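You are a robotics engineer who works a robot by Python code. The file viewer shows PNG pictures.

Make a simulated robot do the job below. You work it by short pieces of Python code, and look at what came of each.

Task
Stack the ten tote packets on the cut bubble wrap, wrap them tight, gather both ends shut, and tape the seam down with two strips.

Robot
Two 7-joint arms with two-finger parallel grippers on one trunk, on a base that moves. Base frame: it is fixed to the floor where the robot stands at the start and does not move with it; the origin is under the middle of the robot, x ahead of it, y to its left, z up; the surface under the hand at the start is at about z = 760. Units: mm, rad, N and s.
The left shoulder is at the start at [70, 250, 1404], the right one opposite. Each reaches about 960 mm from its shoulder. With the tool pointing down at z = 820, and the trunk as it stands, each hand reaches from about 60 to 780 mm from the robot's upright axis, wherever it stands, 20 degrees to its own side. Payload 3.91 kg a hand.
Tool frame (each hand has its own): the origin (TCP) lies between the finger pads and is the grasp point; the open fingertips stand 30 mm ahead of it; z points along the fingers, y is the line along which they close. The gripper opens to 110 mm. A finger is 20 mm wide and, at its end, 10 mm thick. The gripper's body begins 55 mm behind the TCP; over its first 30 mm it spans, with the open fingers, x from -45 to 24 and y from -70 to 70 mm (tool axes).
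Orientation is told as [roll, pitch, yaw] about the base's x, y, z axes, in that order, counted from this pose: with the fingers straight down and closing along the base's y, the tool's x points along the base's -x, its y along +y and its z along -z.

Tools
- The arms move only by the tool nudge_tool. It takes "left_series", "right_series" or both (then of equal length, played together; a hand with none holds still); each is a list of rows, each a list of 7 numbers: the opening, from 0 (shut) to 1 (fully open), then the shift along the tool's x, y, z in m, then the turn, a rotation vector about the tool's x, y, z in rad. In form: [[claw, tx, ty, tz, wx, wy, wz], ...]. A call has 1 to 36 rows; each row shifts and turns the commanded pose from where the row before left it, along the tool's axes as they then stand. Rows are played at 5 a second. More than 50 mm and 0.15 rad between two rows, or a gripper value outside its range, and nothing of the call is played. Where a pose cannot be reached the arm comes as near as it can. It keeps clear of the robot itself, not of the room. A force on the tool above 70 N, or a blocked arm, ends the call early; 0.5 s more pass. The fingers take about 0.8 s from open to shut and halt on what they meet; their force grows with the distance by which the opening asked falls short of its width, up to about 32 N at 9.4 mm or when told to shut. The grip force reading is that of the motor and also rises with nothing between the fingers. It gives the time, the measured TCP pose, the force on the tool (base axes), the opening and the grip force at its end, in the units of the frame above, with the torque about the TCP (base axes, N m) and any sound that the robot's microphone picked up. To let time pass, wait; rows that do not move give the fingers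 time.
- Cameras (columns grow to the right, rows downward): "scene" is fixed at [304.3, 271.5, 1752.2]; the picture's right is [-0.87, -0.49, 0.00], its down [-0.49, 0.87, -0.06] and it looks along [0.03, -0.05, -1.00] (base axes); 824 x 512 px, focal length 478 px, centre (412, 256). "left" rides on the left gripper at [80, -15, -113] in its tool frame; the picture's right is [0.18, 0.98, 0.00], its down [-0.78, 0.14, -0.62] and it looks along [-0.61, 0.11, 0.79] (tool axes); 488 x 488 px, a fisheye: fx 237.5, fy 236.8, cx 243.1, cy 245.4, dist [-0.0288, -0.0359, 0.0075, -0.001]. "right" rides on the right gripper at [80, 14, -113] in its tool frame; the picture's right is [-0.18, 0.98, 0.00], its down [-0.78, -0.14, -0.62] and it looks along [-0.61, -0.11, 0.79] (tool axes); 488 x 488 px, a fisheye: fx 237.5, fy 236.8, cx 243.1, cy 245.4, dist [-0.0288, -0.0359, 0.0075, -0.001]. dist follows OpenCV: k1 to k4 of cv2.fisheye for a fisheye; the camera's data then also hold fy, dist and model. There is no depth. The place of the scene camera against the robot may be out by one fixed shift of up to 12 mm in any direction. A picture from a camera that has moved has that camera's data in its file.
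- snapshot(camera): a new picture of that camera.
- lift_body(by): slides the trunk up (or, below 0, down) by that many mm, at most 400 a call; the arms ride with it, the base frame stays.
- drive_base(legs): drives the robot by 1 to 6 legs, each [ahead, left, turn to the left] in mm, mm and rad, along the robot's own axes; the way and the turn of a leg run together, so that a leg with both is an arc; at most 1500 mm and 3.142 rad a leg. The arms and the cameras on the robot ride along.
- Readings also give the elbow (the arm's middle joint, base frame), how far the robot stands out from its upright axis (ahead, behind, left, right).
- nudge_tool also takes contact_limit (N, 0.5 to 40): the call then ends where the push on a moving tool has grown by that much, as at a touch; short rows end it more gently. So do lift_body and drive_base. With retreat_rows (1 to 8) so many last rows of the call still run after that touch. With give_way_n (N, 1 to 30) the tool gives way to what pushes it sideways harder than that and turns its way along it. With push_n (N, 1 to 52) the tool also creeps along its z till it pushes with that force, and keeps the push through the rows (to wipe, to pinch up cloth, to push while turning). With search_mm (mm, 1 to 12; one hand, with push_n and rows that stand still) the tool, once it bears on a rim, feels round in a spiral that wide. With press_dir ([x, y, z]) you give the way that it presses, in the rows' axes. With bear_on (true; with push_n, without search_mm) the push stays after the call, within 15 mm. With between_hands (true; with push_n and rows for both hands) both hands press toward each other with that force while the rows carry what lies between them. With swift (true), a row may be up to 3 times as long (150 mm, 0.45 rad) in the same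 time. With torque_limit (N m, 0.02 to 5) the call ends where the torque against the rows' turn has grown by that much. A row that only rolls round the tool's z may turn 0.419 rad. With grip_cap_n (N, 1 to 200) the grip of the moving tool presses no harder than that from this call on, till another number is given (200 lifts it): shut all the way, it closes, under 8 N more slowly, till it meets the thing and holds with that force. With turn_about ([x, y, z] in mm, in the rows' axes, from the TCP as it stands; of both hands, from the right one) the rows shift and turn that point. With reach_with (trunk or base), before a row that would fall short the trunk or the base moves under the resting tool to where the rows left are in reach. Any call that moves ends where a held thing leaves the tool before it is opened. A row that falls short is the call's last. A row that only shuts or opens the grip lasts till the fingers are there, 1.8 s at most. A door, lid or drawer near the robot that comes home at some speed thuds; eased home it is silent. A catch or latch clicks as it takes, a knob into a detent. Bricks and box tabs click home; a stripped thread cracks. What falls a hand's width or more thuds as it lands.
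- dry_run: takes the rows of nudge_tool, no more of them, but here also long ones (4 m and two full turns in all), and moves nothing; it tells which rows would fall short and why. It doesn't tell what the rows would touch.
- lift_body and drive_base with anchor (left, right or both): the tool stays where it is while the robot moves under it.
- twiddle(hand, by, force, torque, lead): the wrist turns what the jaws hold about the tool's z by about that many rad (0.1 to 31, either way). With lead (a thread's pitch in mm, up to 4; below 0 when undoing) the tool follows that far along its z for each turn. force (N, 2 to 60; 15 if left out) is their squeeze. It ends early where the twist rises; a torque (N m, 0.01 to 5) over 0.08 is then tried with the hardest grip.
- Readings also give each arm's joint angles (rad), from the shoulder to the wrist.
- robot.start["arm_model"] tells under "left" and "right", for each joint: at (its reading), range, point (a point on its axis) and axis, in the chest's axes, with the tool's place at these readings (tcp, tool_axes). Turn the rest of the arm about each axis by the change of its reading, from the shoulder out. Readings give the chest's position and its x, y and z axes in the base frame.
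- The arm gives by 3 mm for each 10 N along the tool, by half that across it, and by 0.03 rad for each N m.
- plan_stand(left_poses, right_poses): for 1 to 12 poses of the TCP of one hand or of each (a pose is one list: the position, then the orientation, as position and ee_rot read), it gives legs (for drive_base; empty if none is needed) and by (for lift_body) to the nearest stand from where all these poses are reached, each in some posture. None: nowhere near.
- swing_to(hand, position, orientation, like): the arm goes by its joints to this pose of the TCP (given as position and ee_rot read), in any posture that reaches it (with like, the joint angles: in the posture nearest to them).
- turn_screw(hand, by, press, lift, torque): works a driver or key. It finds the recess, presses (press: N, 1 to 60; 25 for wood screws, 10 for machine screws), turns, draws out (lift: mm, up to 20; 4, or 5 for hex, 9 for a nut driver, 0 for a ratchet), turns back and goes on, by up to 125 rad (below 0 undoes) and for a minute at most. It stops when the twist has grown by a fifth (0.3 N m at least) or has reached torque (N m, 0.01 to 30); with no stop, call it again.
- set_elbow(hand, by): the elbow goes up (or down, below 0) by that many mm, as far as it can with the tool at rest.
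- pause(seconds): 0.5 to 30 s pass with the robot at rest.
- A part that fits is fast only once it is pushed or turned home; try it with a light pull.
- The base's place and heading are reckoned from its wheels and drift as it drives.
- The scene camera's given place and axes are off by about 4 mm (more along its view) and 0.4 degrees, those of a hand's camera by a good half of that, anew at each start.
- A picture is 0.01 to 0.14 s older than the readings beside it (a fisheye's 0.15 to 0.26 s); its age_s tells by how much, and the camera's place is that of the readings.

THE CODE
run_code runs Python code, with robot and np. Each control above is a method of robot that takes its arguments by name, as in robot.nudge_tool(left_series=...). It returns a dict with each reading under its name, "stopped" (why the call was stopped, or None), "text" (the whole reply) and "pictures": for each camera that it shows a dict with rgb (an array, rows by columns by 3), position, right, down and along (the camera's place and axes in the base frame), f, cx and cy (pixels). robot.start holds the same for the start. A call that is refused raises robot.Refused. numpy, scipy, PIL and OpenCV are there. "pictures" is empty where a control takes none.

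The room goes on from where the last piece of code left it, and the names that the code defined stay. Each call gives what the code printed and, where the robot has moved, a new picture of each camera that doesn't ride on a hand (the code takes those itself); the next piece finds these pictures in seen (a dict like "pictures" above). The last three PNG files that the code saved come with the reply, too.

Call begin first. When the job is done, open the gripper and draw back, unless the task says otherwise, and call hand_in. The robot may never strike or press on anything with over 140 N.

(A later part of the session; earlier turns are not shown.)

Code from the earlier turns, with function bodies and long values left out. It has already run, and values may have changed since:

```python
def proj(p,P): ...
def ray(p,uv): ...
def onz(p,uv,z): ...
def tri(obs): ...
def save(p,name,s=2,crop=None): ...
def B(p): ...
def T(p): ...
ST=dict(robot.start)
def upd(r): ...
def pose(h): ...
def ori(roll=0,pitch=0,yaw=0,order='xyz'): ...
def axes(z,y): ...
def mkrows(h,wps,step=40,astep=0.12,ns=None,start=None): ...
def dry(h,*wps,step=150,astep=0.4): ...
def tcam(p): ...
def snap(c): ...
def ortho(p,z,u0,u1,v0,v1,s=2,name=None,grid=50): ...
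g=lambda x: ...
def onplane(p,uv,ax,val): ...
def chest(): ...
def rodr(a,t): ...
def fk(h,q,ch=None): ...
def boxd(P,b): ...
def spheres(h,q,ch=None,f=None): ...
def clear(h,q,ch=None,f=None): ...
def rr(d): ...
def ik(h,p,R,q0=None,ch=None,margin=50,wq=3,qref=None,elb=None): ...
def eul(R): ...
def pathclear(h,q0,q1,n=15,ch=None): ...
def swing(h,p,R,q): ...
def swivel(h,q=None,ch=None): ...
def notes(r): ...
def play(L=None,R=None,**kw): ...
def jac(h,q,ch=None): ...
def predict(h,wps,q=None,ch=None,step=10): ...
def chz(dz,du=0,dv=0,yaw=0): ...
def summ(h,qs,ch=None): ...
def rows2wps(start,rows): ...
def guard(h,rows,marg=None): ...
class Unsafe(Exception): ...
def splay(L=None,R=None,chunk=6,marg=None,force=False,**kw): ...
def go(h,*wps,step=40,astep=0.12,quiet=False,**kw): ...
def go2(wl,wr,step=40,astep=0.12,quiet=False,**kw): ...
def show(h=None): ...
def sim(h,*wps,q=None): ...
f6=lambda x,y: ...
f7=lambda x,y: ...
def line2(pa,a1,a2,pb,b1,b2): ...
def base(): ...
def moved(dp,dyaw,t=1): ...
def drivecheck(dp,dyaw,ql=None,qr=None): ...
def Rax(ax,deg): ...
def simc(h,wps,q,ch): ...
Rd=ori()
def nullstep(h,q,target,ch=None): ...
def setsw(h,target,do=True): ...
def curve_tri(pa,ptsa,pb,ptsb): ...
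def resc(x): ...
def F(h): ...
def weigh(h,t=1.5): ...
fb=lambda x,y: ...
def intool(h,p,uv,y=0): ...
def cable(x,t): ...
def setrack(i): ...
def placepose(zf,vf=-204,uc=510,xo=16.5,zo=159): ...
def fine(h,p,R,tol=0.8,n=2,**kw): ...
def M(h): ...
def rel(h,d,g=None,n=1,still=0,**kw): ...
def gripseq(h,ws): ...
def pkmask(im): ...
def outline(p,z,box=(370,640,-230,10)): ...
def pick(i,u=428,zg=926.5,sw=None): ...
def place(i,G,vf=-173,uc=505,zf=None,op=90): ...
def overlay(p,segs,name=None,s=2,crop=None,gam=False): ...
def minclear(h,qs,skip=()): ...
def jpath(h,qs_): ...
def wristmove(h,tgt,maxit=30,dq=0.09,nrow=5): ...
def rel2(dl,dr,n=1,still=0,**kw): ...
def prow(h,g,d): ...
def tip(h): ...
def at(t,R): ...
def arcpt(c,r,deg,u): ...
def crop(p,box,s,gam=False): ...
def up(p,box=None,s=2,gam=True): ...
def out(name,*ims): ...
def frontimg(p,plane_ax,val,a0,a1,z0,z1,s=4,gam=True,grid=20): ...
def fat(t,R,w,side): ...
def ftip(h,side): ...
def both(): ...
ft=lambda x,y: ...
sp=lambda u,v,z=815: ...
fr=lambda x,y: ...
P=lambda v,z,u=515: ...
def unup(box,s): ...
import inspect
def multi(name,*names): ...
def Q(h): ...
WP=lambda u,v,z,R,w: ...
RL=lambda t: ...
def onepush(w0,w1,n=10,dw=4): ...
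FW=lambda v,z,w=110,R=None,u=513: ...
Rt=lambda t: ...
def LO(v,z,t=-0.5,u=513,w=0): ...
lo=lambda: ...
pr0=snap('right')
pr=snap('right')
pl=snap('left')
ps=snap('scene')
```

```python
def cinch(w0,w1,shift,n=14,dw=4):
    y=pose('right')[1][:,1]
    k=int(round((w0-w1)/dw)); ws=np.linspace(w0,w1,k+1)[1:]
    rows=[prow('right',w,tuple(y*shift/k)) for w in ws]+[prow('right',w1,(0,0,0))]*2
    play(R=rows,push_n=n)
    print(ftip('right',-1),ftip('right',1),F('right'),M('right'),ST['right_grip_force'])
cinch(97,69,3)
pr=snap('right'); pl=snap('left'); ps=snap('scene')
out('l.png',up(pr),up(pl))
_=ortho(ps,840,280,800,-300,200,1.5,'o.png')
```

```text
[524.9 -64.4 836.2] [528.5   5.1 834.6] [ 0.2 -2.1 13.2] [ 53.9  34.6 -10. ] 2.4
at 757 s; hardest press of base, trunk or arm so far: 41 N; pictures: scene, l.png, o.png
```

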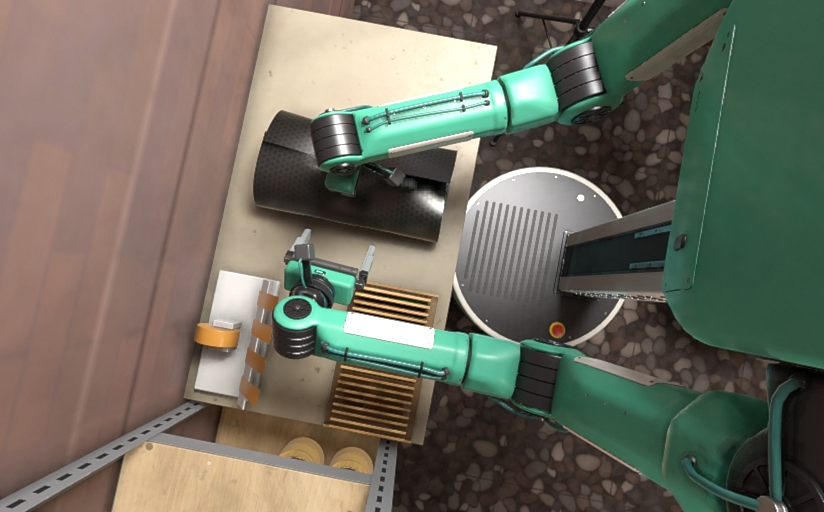

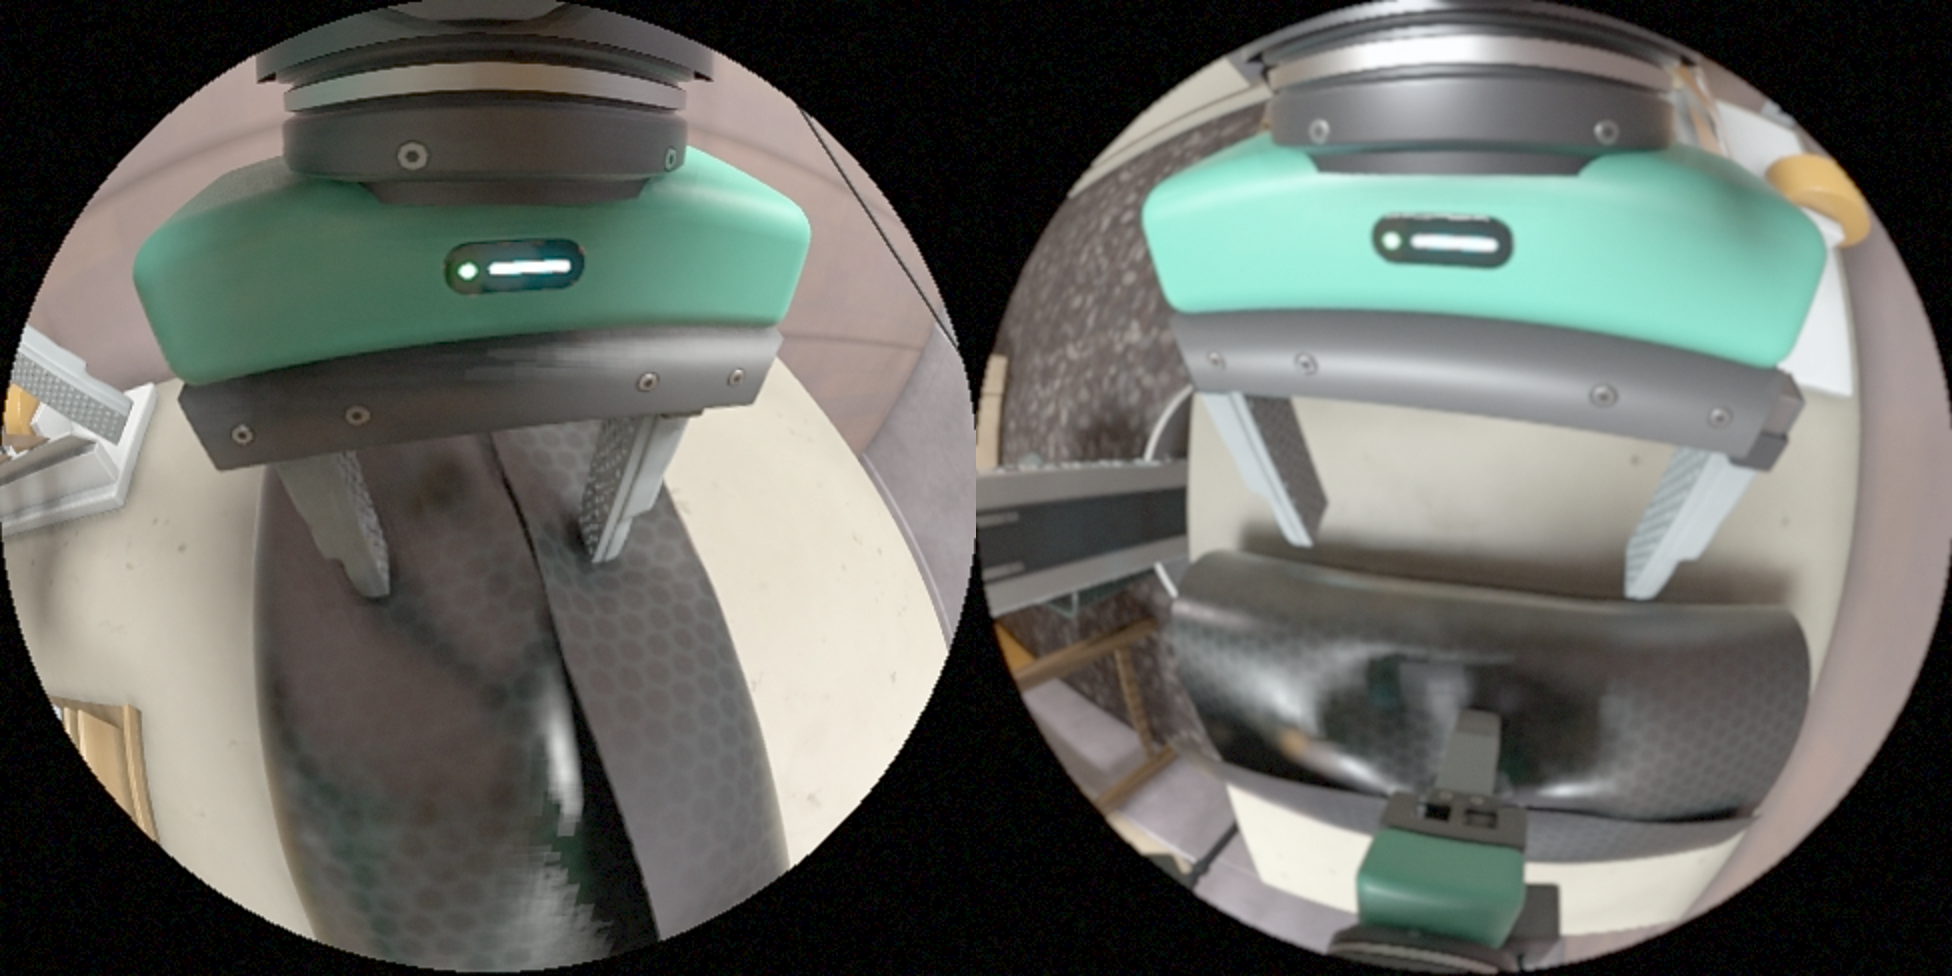

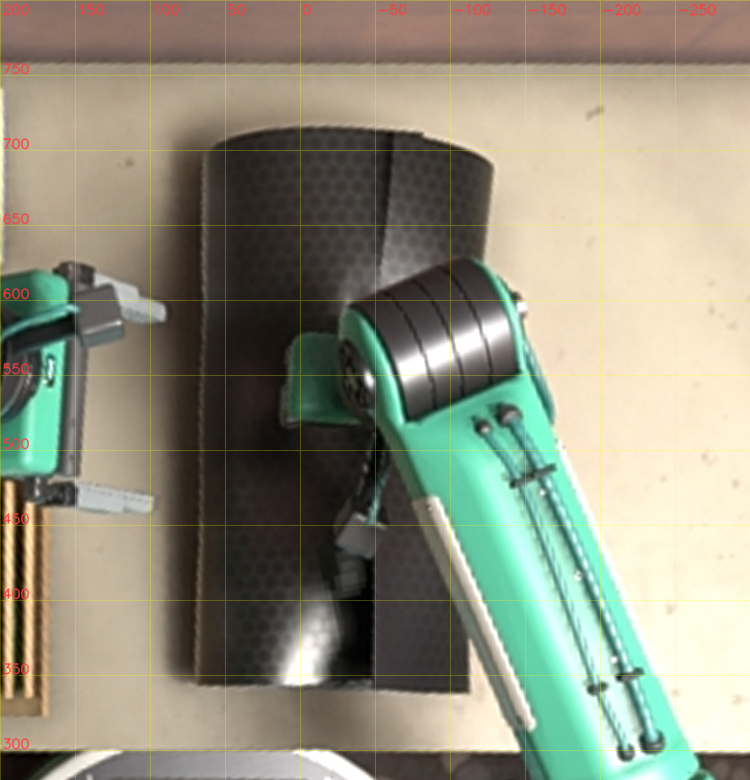

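```python
go('right',FW(-72,838,78,Rt(2),u=524),FW(-86,841,84,Rt(8),u=524),FW(-104,844,82,Rt(12),u=524),FW(-114,845,76,Rt(16),u=524),quiet=True,step=5,astep=0.06)
print(ftip('right',-1),ftip('right',1),F('right'))
RG=lambda t: Rax('z',-3)@Rax('x',-t)@Rd
sim('left',WP(520,100,890,RG(50),50),WP(515,-60,890,RG(50),40),WP(515,-98,858,RG(50),40),WP(515,-18,846,RG(65),0))
pr=snap('right'); pl=snap('left'); ps=snap('scene')
out('l.png',up(pr),up(pl))
_=ortho(ps,840,280,800,-300,200,1.5,'o.png')
```

```text
[ 522.7 -115.6  839.1] [527.2 -42.9 859.5] [ 0.6 -0.4 -0.4]
left {'table': 108, 'rack': 56, 'divid': 56, 'tape': 43} lim [1.31, 0.31, 2.19, 1.02, 1.64, 0.37, 1.45] q [0.23, -0.0, -0.21, 1.06, 1.23, -1.34, -0.21] elb [ 181.4  244.9 1061.1] 4.0
at 762 s; hardest press of base, trunk or arm so far: 41 N; pictures: scene, l.png, o.png
```

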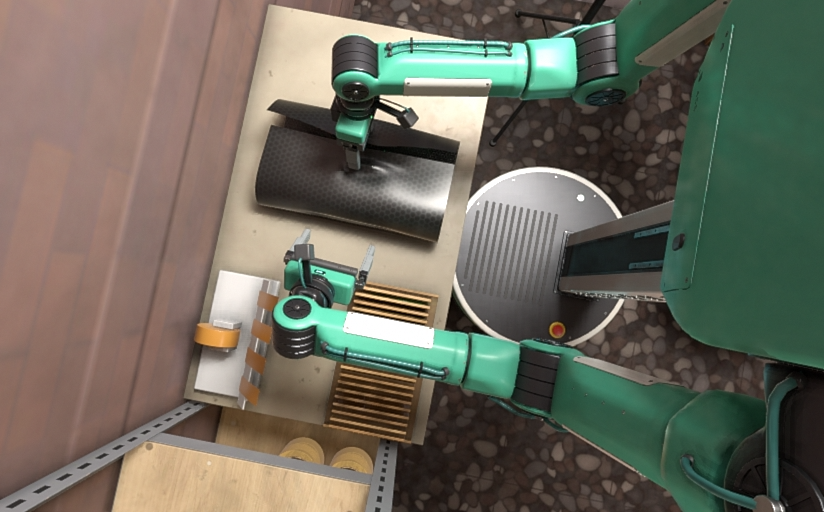

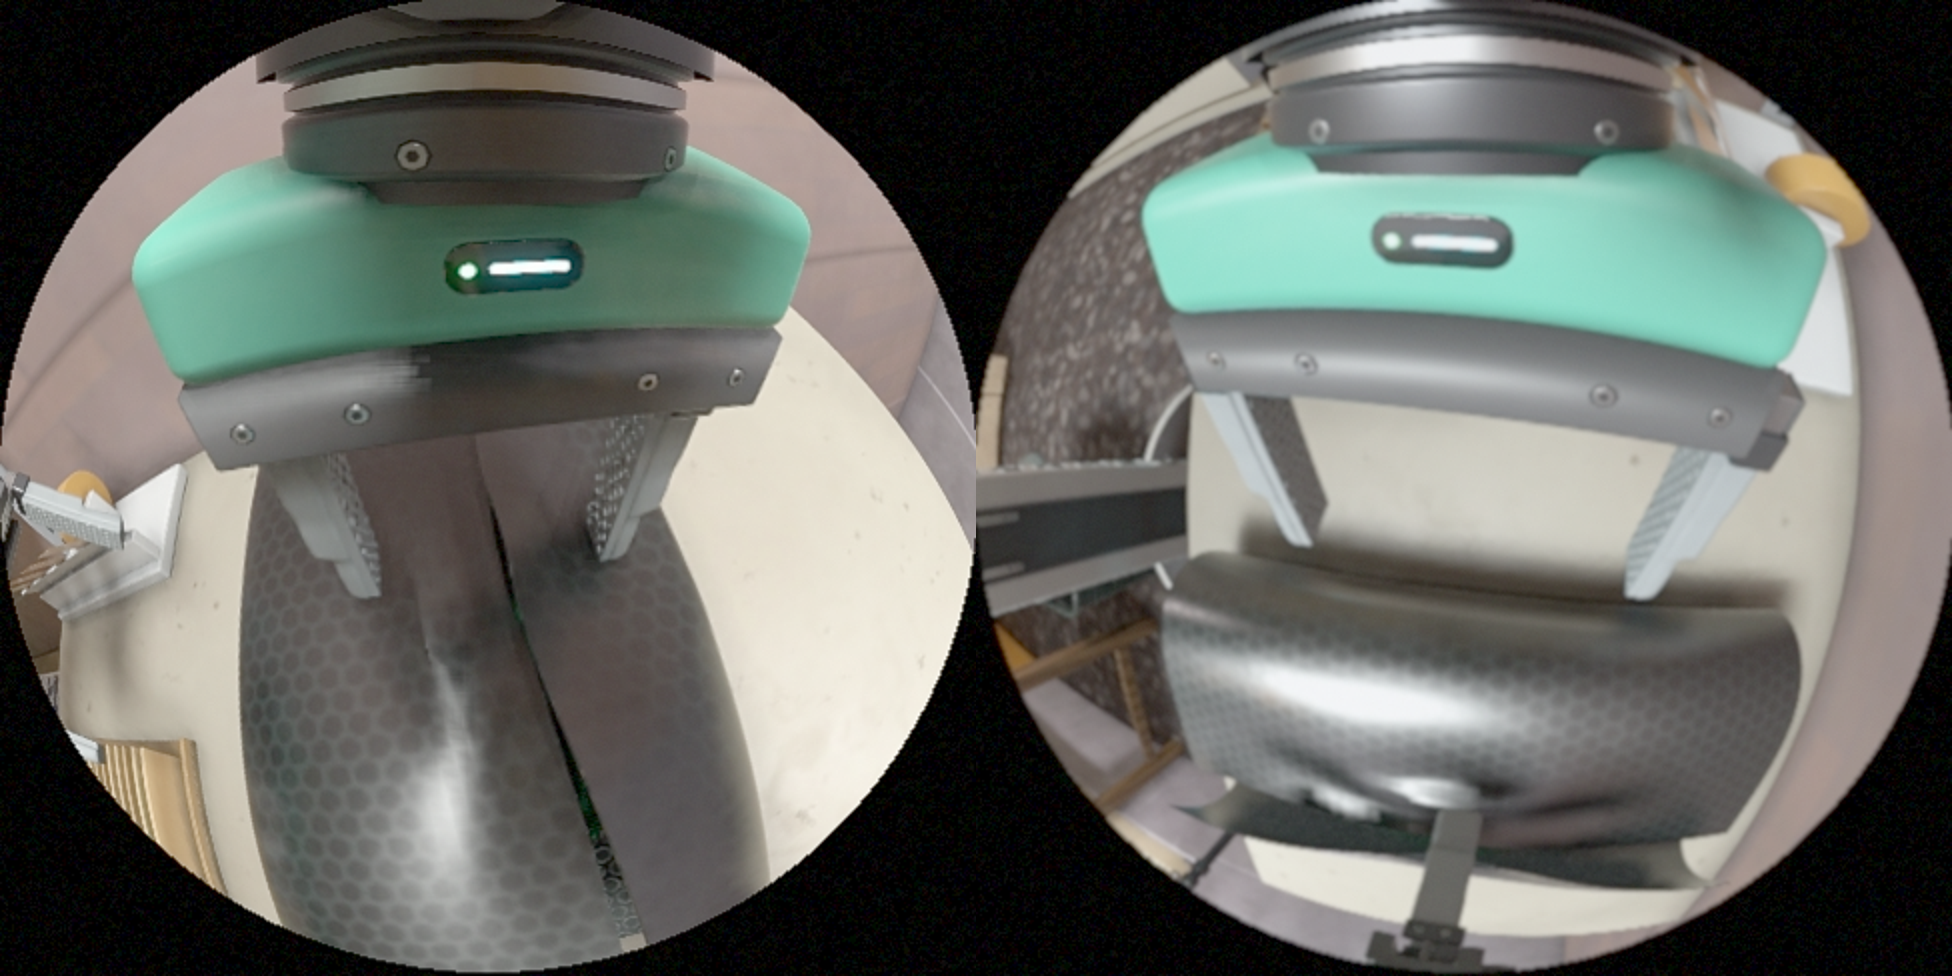

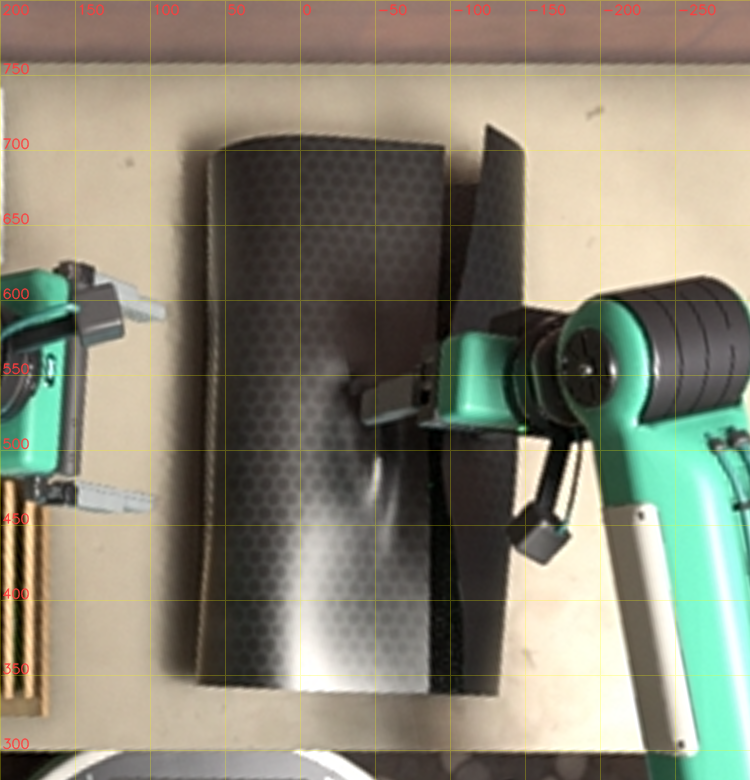

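```python
go('right',FW(-126,846,66,Rt(20),u=540),FW(-130,846,60,Rt(22),u=598),quiet=True,step=8)
print(ftip('right',-1),ftip('right',1),F('right')); show('right')
go('left',WP(520,100,890,RG(50),50),WP(512,-10,905,RG(50),44),quiet=True); show('left')
pr=snap('right'); pl=snap('left'); ps=snap('scene')
out('l.png',up(pr),up(pl))
_=ortho(ps,860,280,800,-300,200,1.5,'o.png')
```

```text
[ 600.9 -129.6  847.3] [603.7 -74.4 869.8] [ 0.1  0.4 -0.7]
right p [ 601.6 -113.3  886.3] z [0.02, 0.38, -0.93] y [0.05, 0.92, 0.38] F [ 0.1  0.4 -0.7] w 59.6 gf 0.1 elb [ 226.2 -230.7 1075.4] sw -0.0 q [0.35, -0.04, -0.12, 1.24, 0.38, -1.52, 0.17] {'soft': 72}
left p [513.8  11.7 926.3] z [-0.04, -0.77, -0.64] y [0.04, 0.64, -0.77] F [-0.2 -0.6 -0.4] w 44.5 gf 0.1 elb [ 164.8  266.9 1055.8] sw 9.0 q [0.19, 0.06, -0.32, 1.44, 0.97, -1.4, 0.19] {}
at 770 s; hardest press of base, trunk or arm so far: 41 N; pictures: scene, l.png, o.png
```

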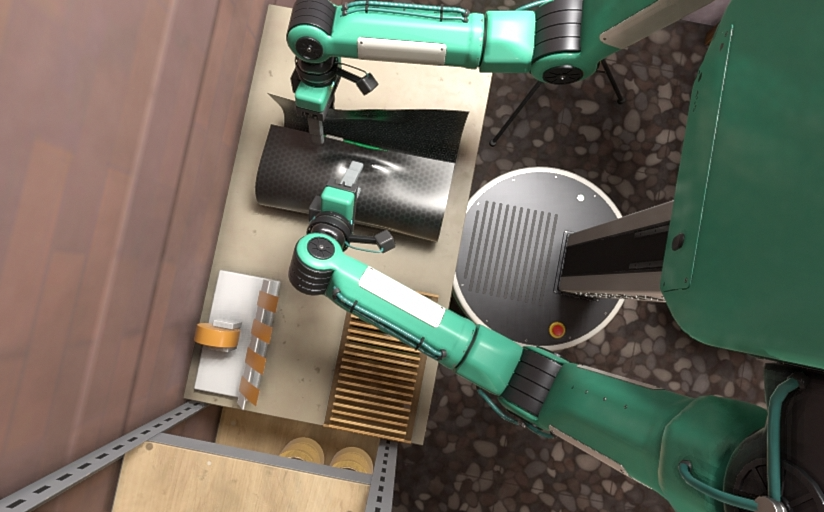

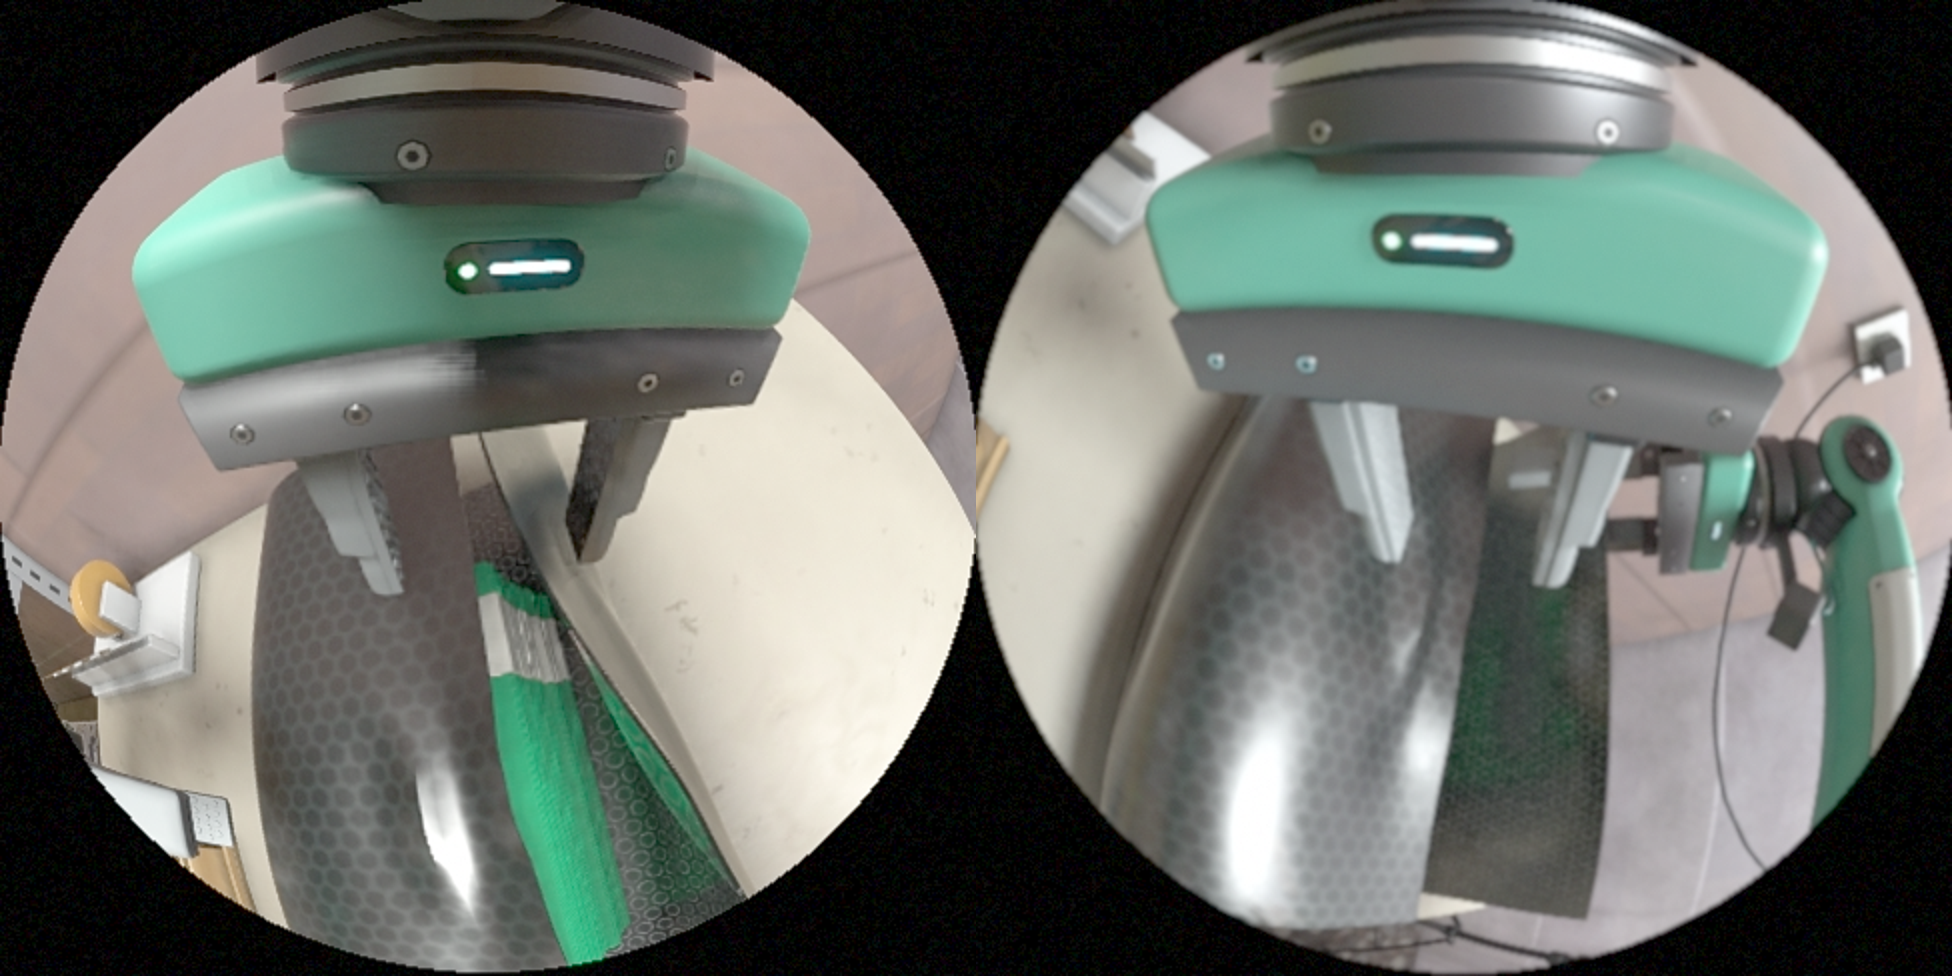

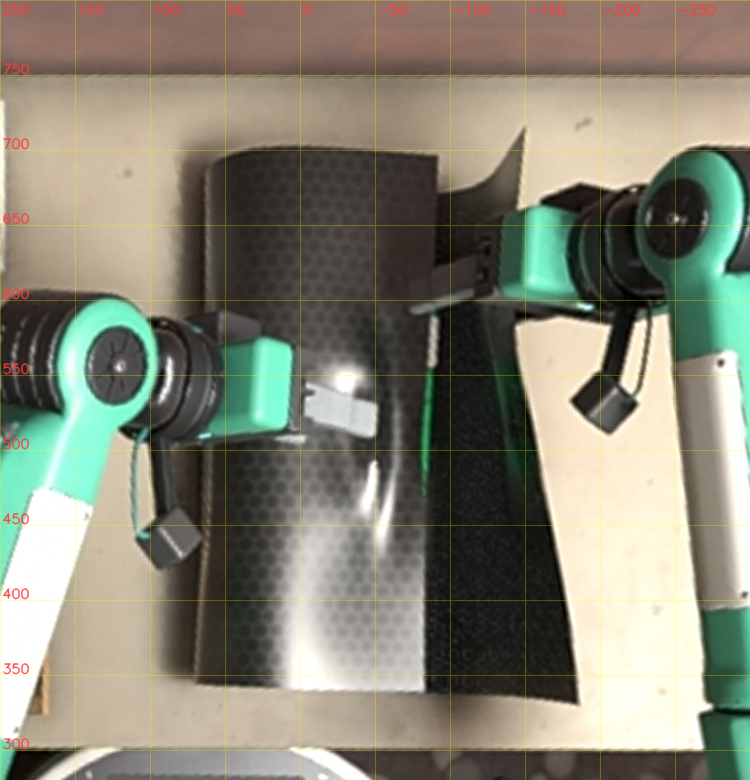

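```python
go('right',FW(-110,845,60,Rt(22),u=596),quiet=True,step=6)
pr=snap('right'); pl=snap('left'); ps=snap('scene')
out('l.png',up(pr),up(pl))
_=ortho(ps,870,280,800,-300,200,1.5,'o.png')
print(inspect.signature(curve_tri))
```

```text
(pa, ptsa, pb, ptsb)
at 772 s; hardest press of base, trunk or arm so far: 41 N; pictures: scene, l.png, o.png
```

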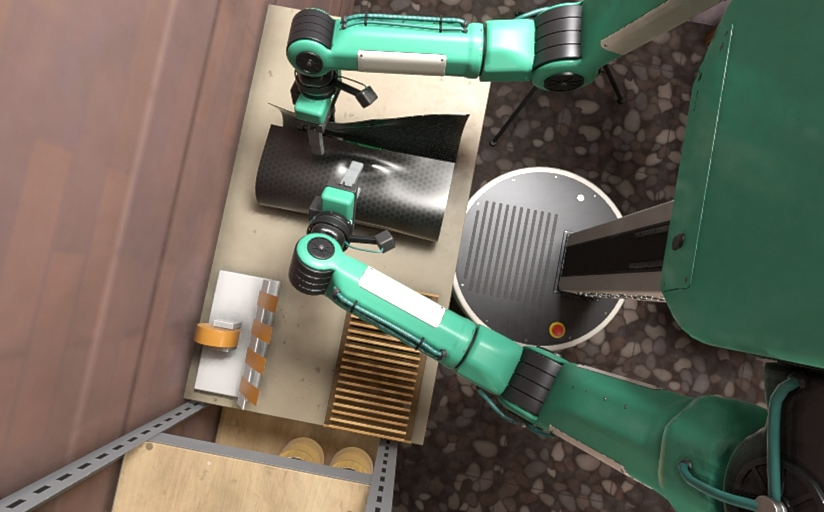

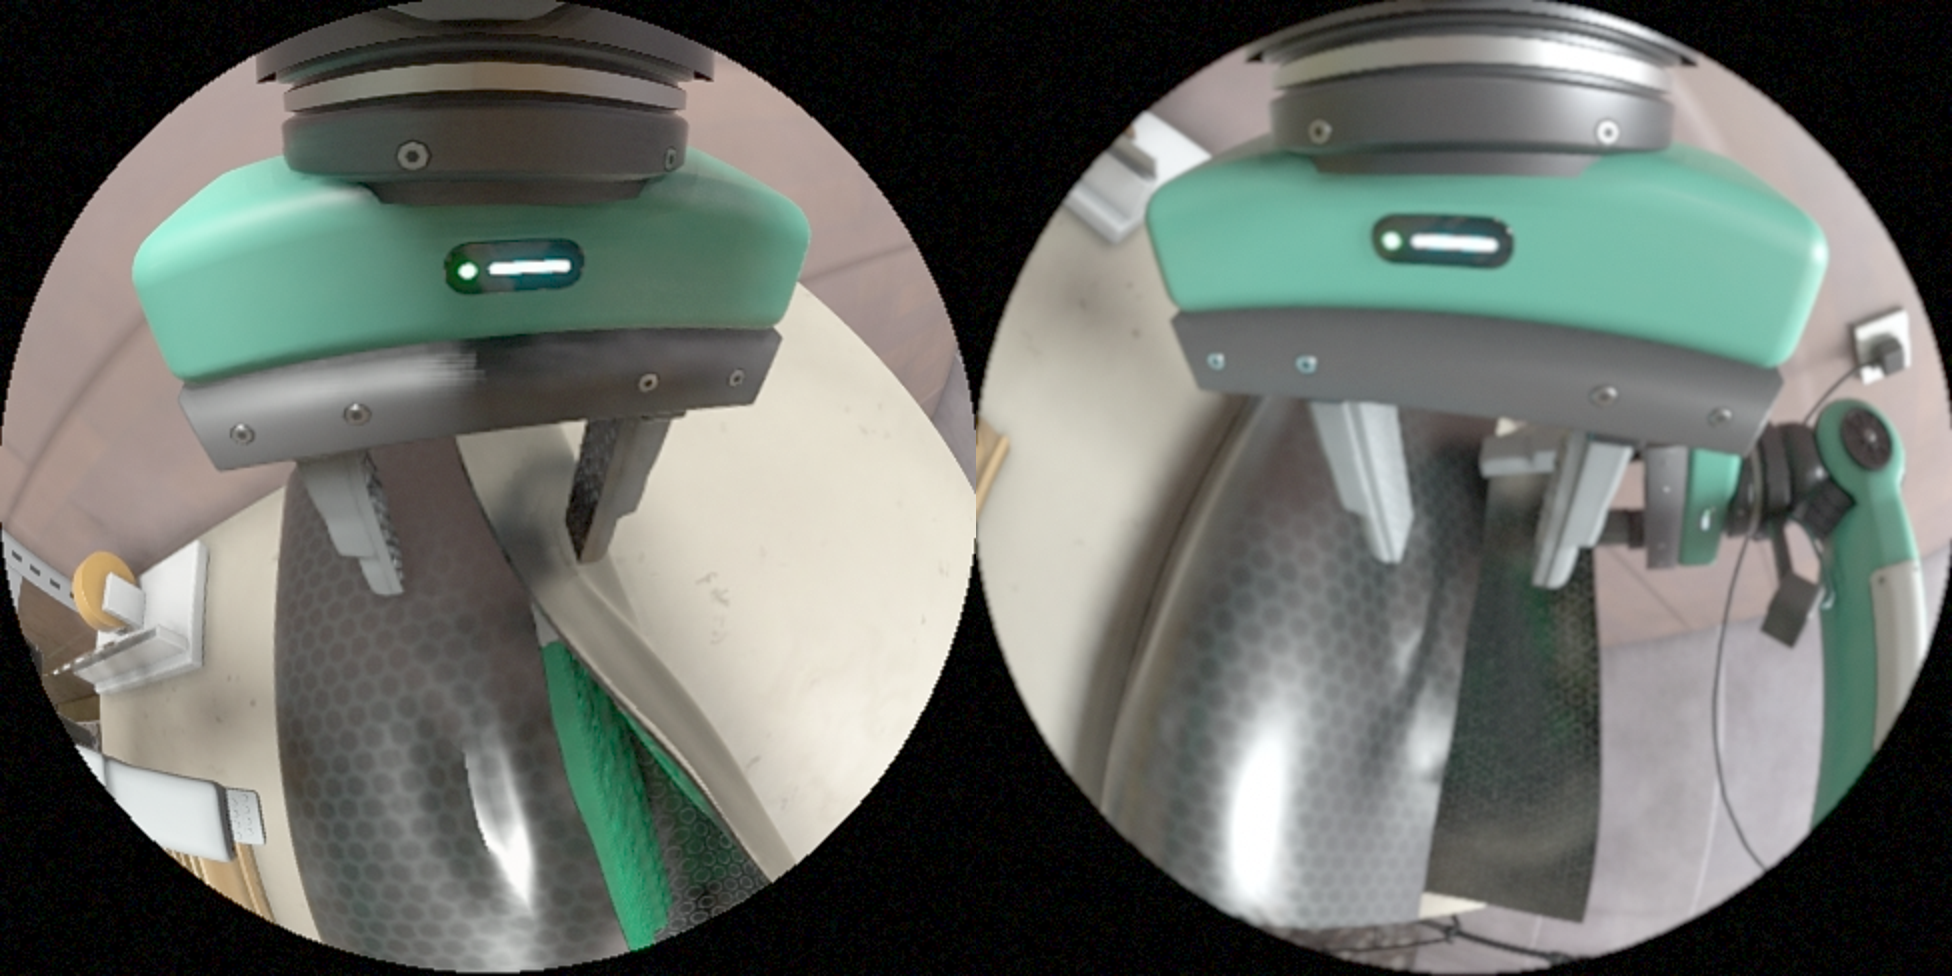

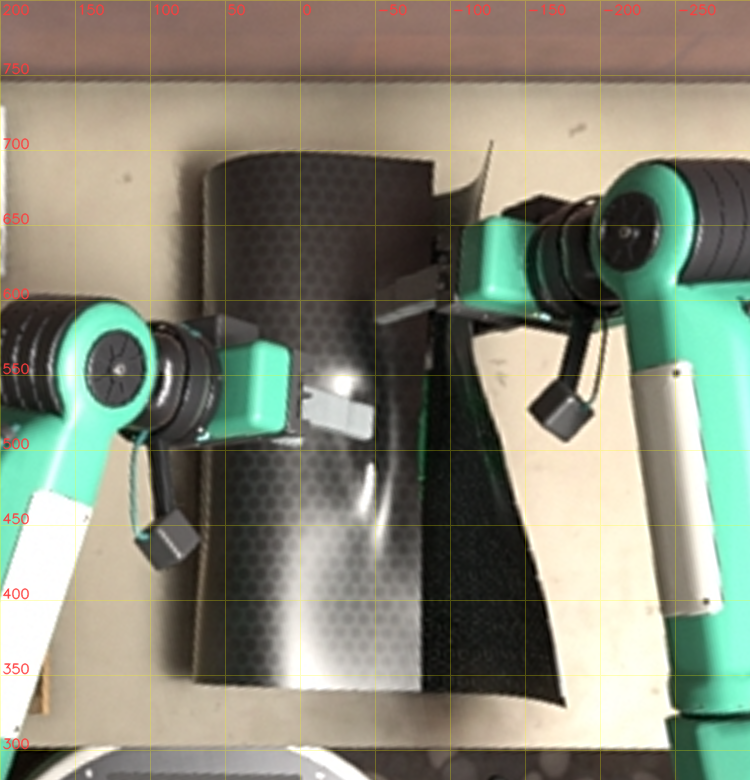

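```python
U=lambda x,y:(488-x/2,488-y/2)
ra=[U(*q) for q in [(460,440),(490,525),(530,595),(570,645),(620,700),(670,755),(715,810),(770,880)]]
la=[U(q[0]-976,q[1]) for q in [(1595,550),(1599,600),(1602,650),(1603,720),(1602,780),(1595,850),(1584,920)]]
print(np.round(np.array(curve_tri(pr,ra,pl,la),float),1))
```

```text
(258.0, 268.0) (array([ 569. , -101.8,  919.4]), array([14.3, 14.3]))
(243.0, 225.5) (array([562.2, -99.9, 913.3]), array([5.5, 5.5]))
(223.0, 190.5) (array([ 551.6, -101.1,  910.5]), array([0.2, 0.2]))
(203.0, 165.5) (array([ 538.9, -105.4,  909.8]), array([0., 0.]))
(178.0, 138.0) (array([ 525.6, -110.6,  908.7]), array([0.1, 0.1]))
(153.0, 110.5) (array([ 512.1, -115.6,  907.8]), array([0.1, 0.1]))
(130.5, 83.0) (array([ 497.4, -120.2,  906.7]), array([0.2, 0.2]))
(103.0, 48.0) (array([ 474.8, -126.6,  905.8]), array([0.1, 0.1]))
nan
at 772 s; hardest press of base, trunk or arm so far: 41 N; pictures: none, as the robot has not moved
```

```python
go('left',WP(530,30,905,RG(50),44),quiet=True)
sim('right',FW(-116,845,44,Rt(22),u=580),FW(-106,845,40,Rt(22),u=440))
go('right',FW(-116,845,44,Rt(22),u=580),FW(-110,845,40,Rt(22),u=500),FW(-103,845,40,Rt(22),u=440),quiet=True,step=12)
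show('right')
pr=snap('right'); pl=snap('left'); ps=snap('scene')
out('l.png',up(pr),up(pl))
_=ortho(ps,900,280,800,-300,200,1.5,'o.png')
```

```text
right {'soft': 72, 'soft2': 92} lim [1.1, 0.33, 2.39, 0.81, 2.49, 0.44, 2.76] q [-0.05, -0.04, -0.17, 1.7, 0.33, -1.57, 0.24] elb [  71.4 -232.2 1043.8] -3.9
right p [440.2 -97.8 878.2] z [0.03, 0.37, -0.93] y [0.05, 0.93, 0.37] F [-0.   0.5 -0.6] w 39.6 gf 0.0 elb [  65.9 -234.5 1043.7] sw -3.8 q [-0.06, -0.04, -0.18, 1.71, 0.33, -1.56, 0.24] {'soft': 72}
at 777 s; hardest press of base, trunk or arm so far: 41 N; pictures: scene, l.png, o.png
```

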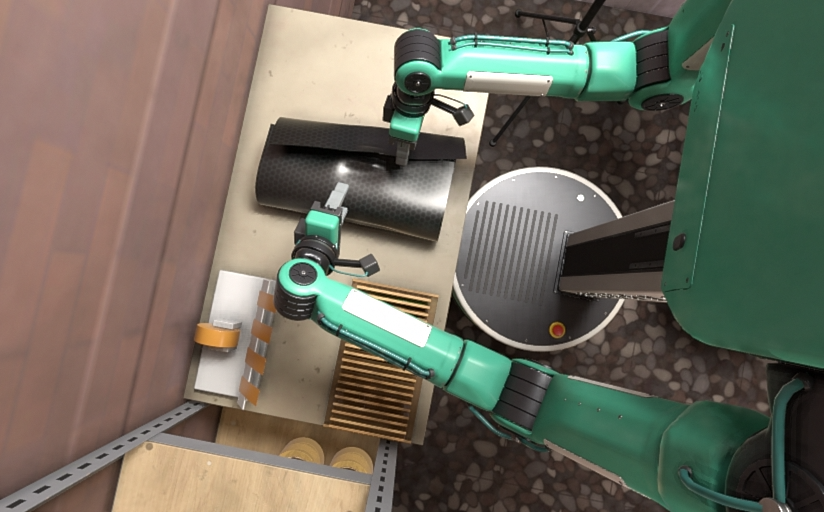

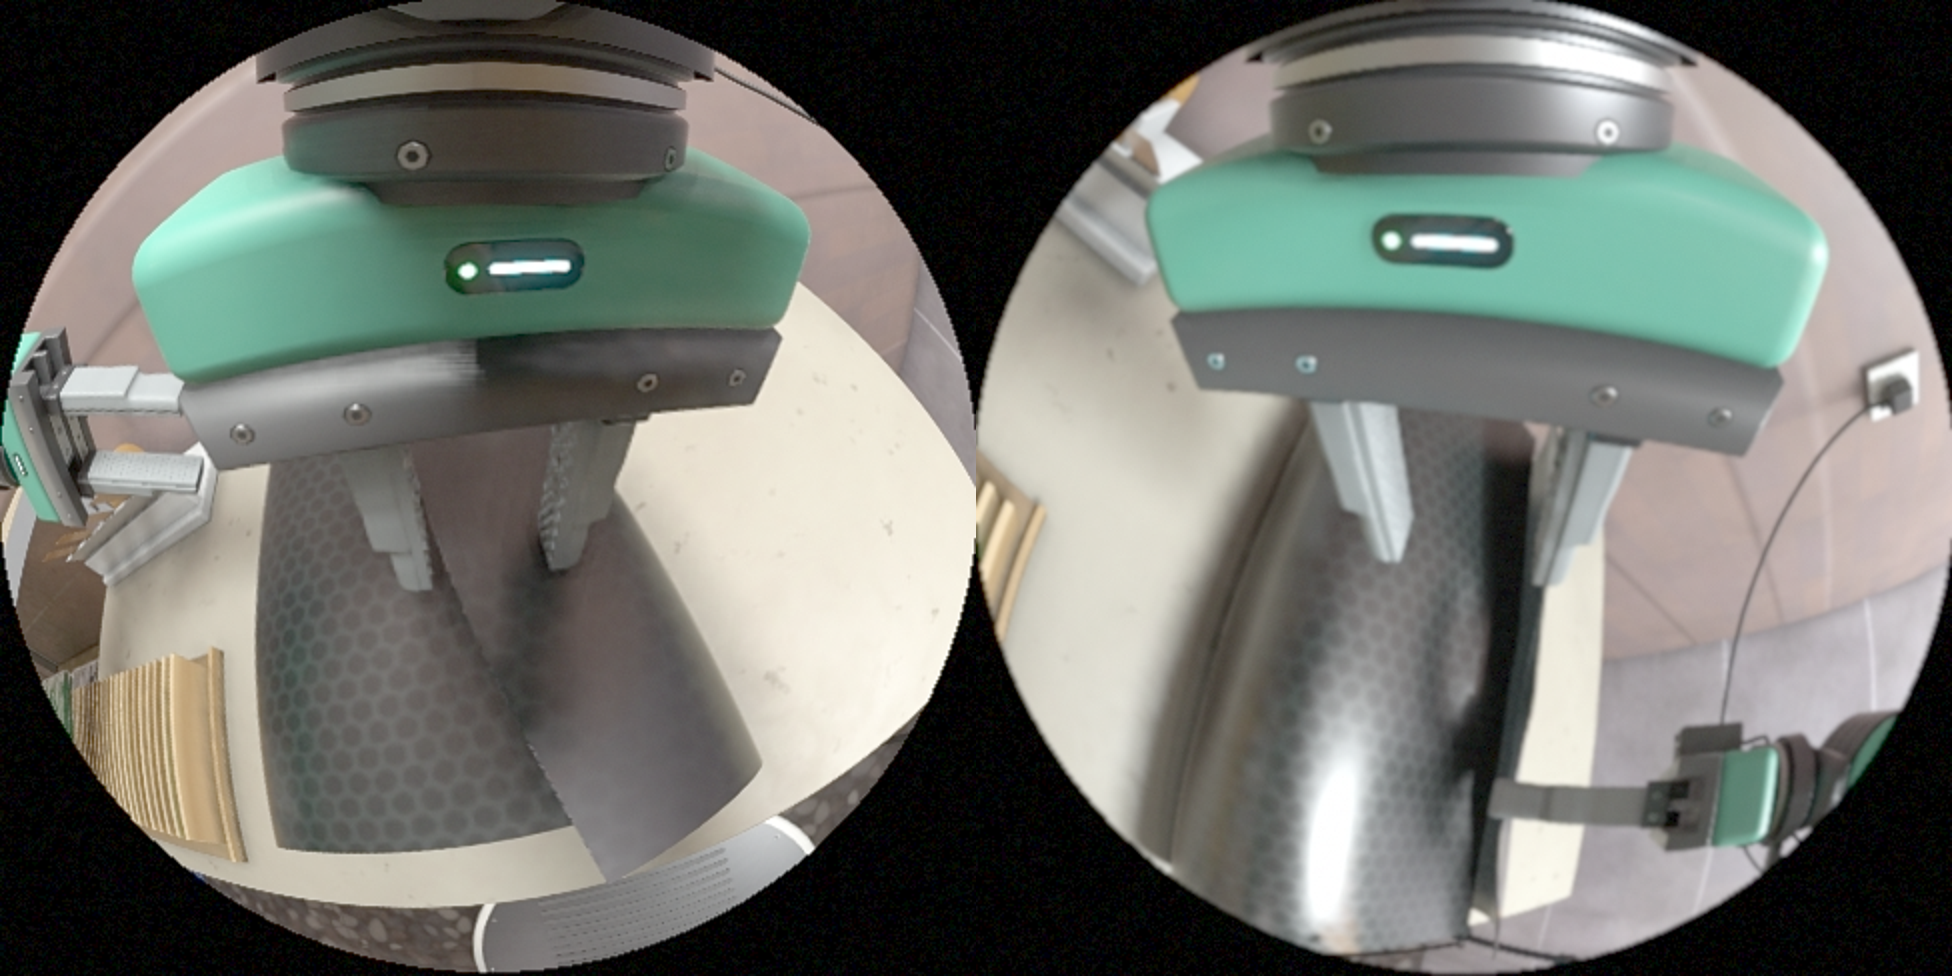

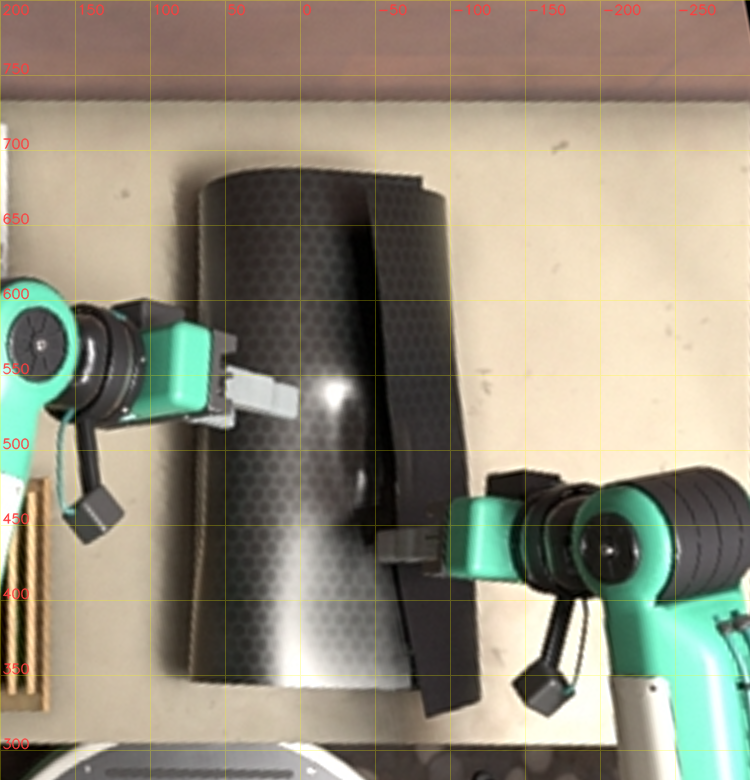

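```python
sa=[tuple(proj(ps,np.array(q,float))) for q in [(650,-47,900),(600,-51,900),(550,-55,900),(500,-59,900),(420,-66,900)]]
for la0 in ([(1535,470),(1541,540),(1542,600),(1536,660),(1525,720),(1512,780),(1500,860),(1497,950)],[(1533,460),(1527,540),(1520,600),(1517,660),(1505,720),(1493,780),(1478,860)]):
    la=[U(q[0]-976,q[1]) for q in la0]
    curve_tri(ps,sa,pl,la); print()
ra=[U(*q) for q in [(430,525),(455,590),(490,670),(530,745),(570,820),(612,882)]]
curve_tri(ps,sa,pr,ra)
out('z.png',up(pl,None,4)[800:1900,700:1400])
```

```text
(np.float64(284.12708902109347), np.float64(144.77490153433047)) (array([655.9, -61.1, 862.8]), array([7.9, 7.9]))
(np.float64(311.60722573770323), np.float64(147.6828829413525)) (array([606.8, -57.4, 874.1]), array([0., 0.]))
(np.float64(339.1083552908139), np.float64(150.59308583580216)) (array([554.4, -60.4, 878.7]), array([0., 0.]))
(np.float64(366.6305017451299), np.float64(153.50551276423568)) (array([503.6, -65.8, 873.8]), array([0.3, 0.3]))
(np.float64(410.77138338462566), np.float64(157.84889267789845)) (array([422.1, -75.8, 863.4]), array([0.2, 0.2]))

(np.float64(284.12708902109347), np.float64(144.77490153433047)) (array([658.4, -58.9, 863.5]), array([4.5, 4.5]))
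(np.float64(311.60722573770323), np.float64(147.6828829413525)) (array([609.2, -59.5, 865.5]), array([0.1, 0.1]))
(np.float64(339.1083552908139), np.float64(150.59308583580216)) (array([557.9, -64.8, 861.2]), array([0., 0.]))
(np.float64(366.6305017451299), np.float64(153.50551276423568)) (array([506. , -69.6, 858.8]), array([0.1, 0.1]))
(np.float64(410.77138338462566), np.float64(157.84889267789845)) (array([422.8, -80.1, 846.9]), array([0.1, 0.1]))

(np.float64(284.12708902109347), np.float64(144.77490153433047)) (array([640.9, -43.5, 722.2]), array([75.3, 75.3]))
(np.float64(311.60722573770323), np.float64(147.6828829413525)) (array([593.4, -51.3, 752.4]), array([54.7, 54.7]))
(np.float64(339.1083552908139), np.float64(150.59308583580216)) (array([545.4, -58.7, 787.4]), array([35.3, 35.3]))
(np.float64(366.6305017451299), np.float64(153.50551276423568)) (array([498.2, -65.6, 825.2]), array([17.2, 17.2]))
(np.float64(410.77138338462566), np.float64(157.84889267789845)) (array([421.8, -75.8, 862.7]), array([0.1, 0.1]))
at 777 s; hardest press of base, trunk or arm so far: 41 N; pictures: z.png
```

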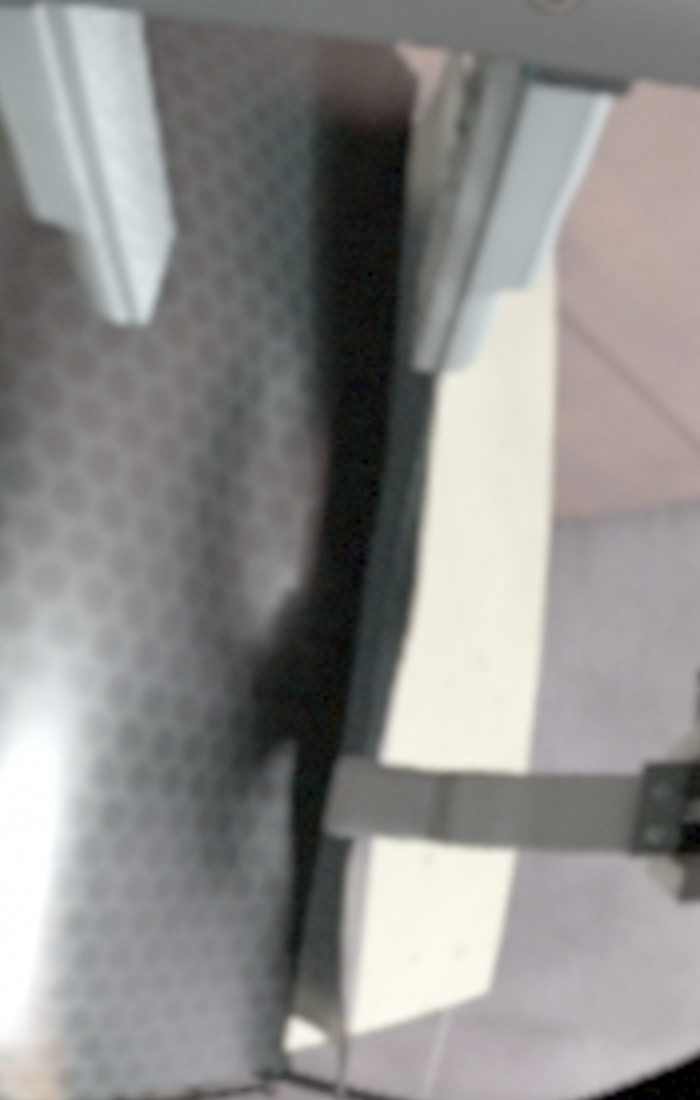

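```python
R55=RG(55); zz=R55[:,2]
tg=np.array([532,-77,866.5])
go('left',WP(*(tg-60*zz),R55,30),WP(*(tg-35*zz),R55,28),quiet=True,step=15)
fine('left',at(tg-35*zz,R55),R55)
pl0=snap('left')
go('left',WP(*tg,R55,28),quiet=True,step=6)
print(tip('left'),F('left'),F('right'))
pl=snap('left'); pr=snap('right')
out('l.png',up(pl0),up(pl)); out('r.png',up(pr))
```

```text
[532.6 -75.5 865.4] [0.2 0.3 0.4] [ 0.6 -0.   0.1]
at 783 s; hardest press of base, trunk or arm so far: 41 N; pictures: scene, l.png, r.png
```

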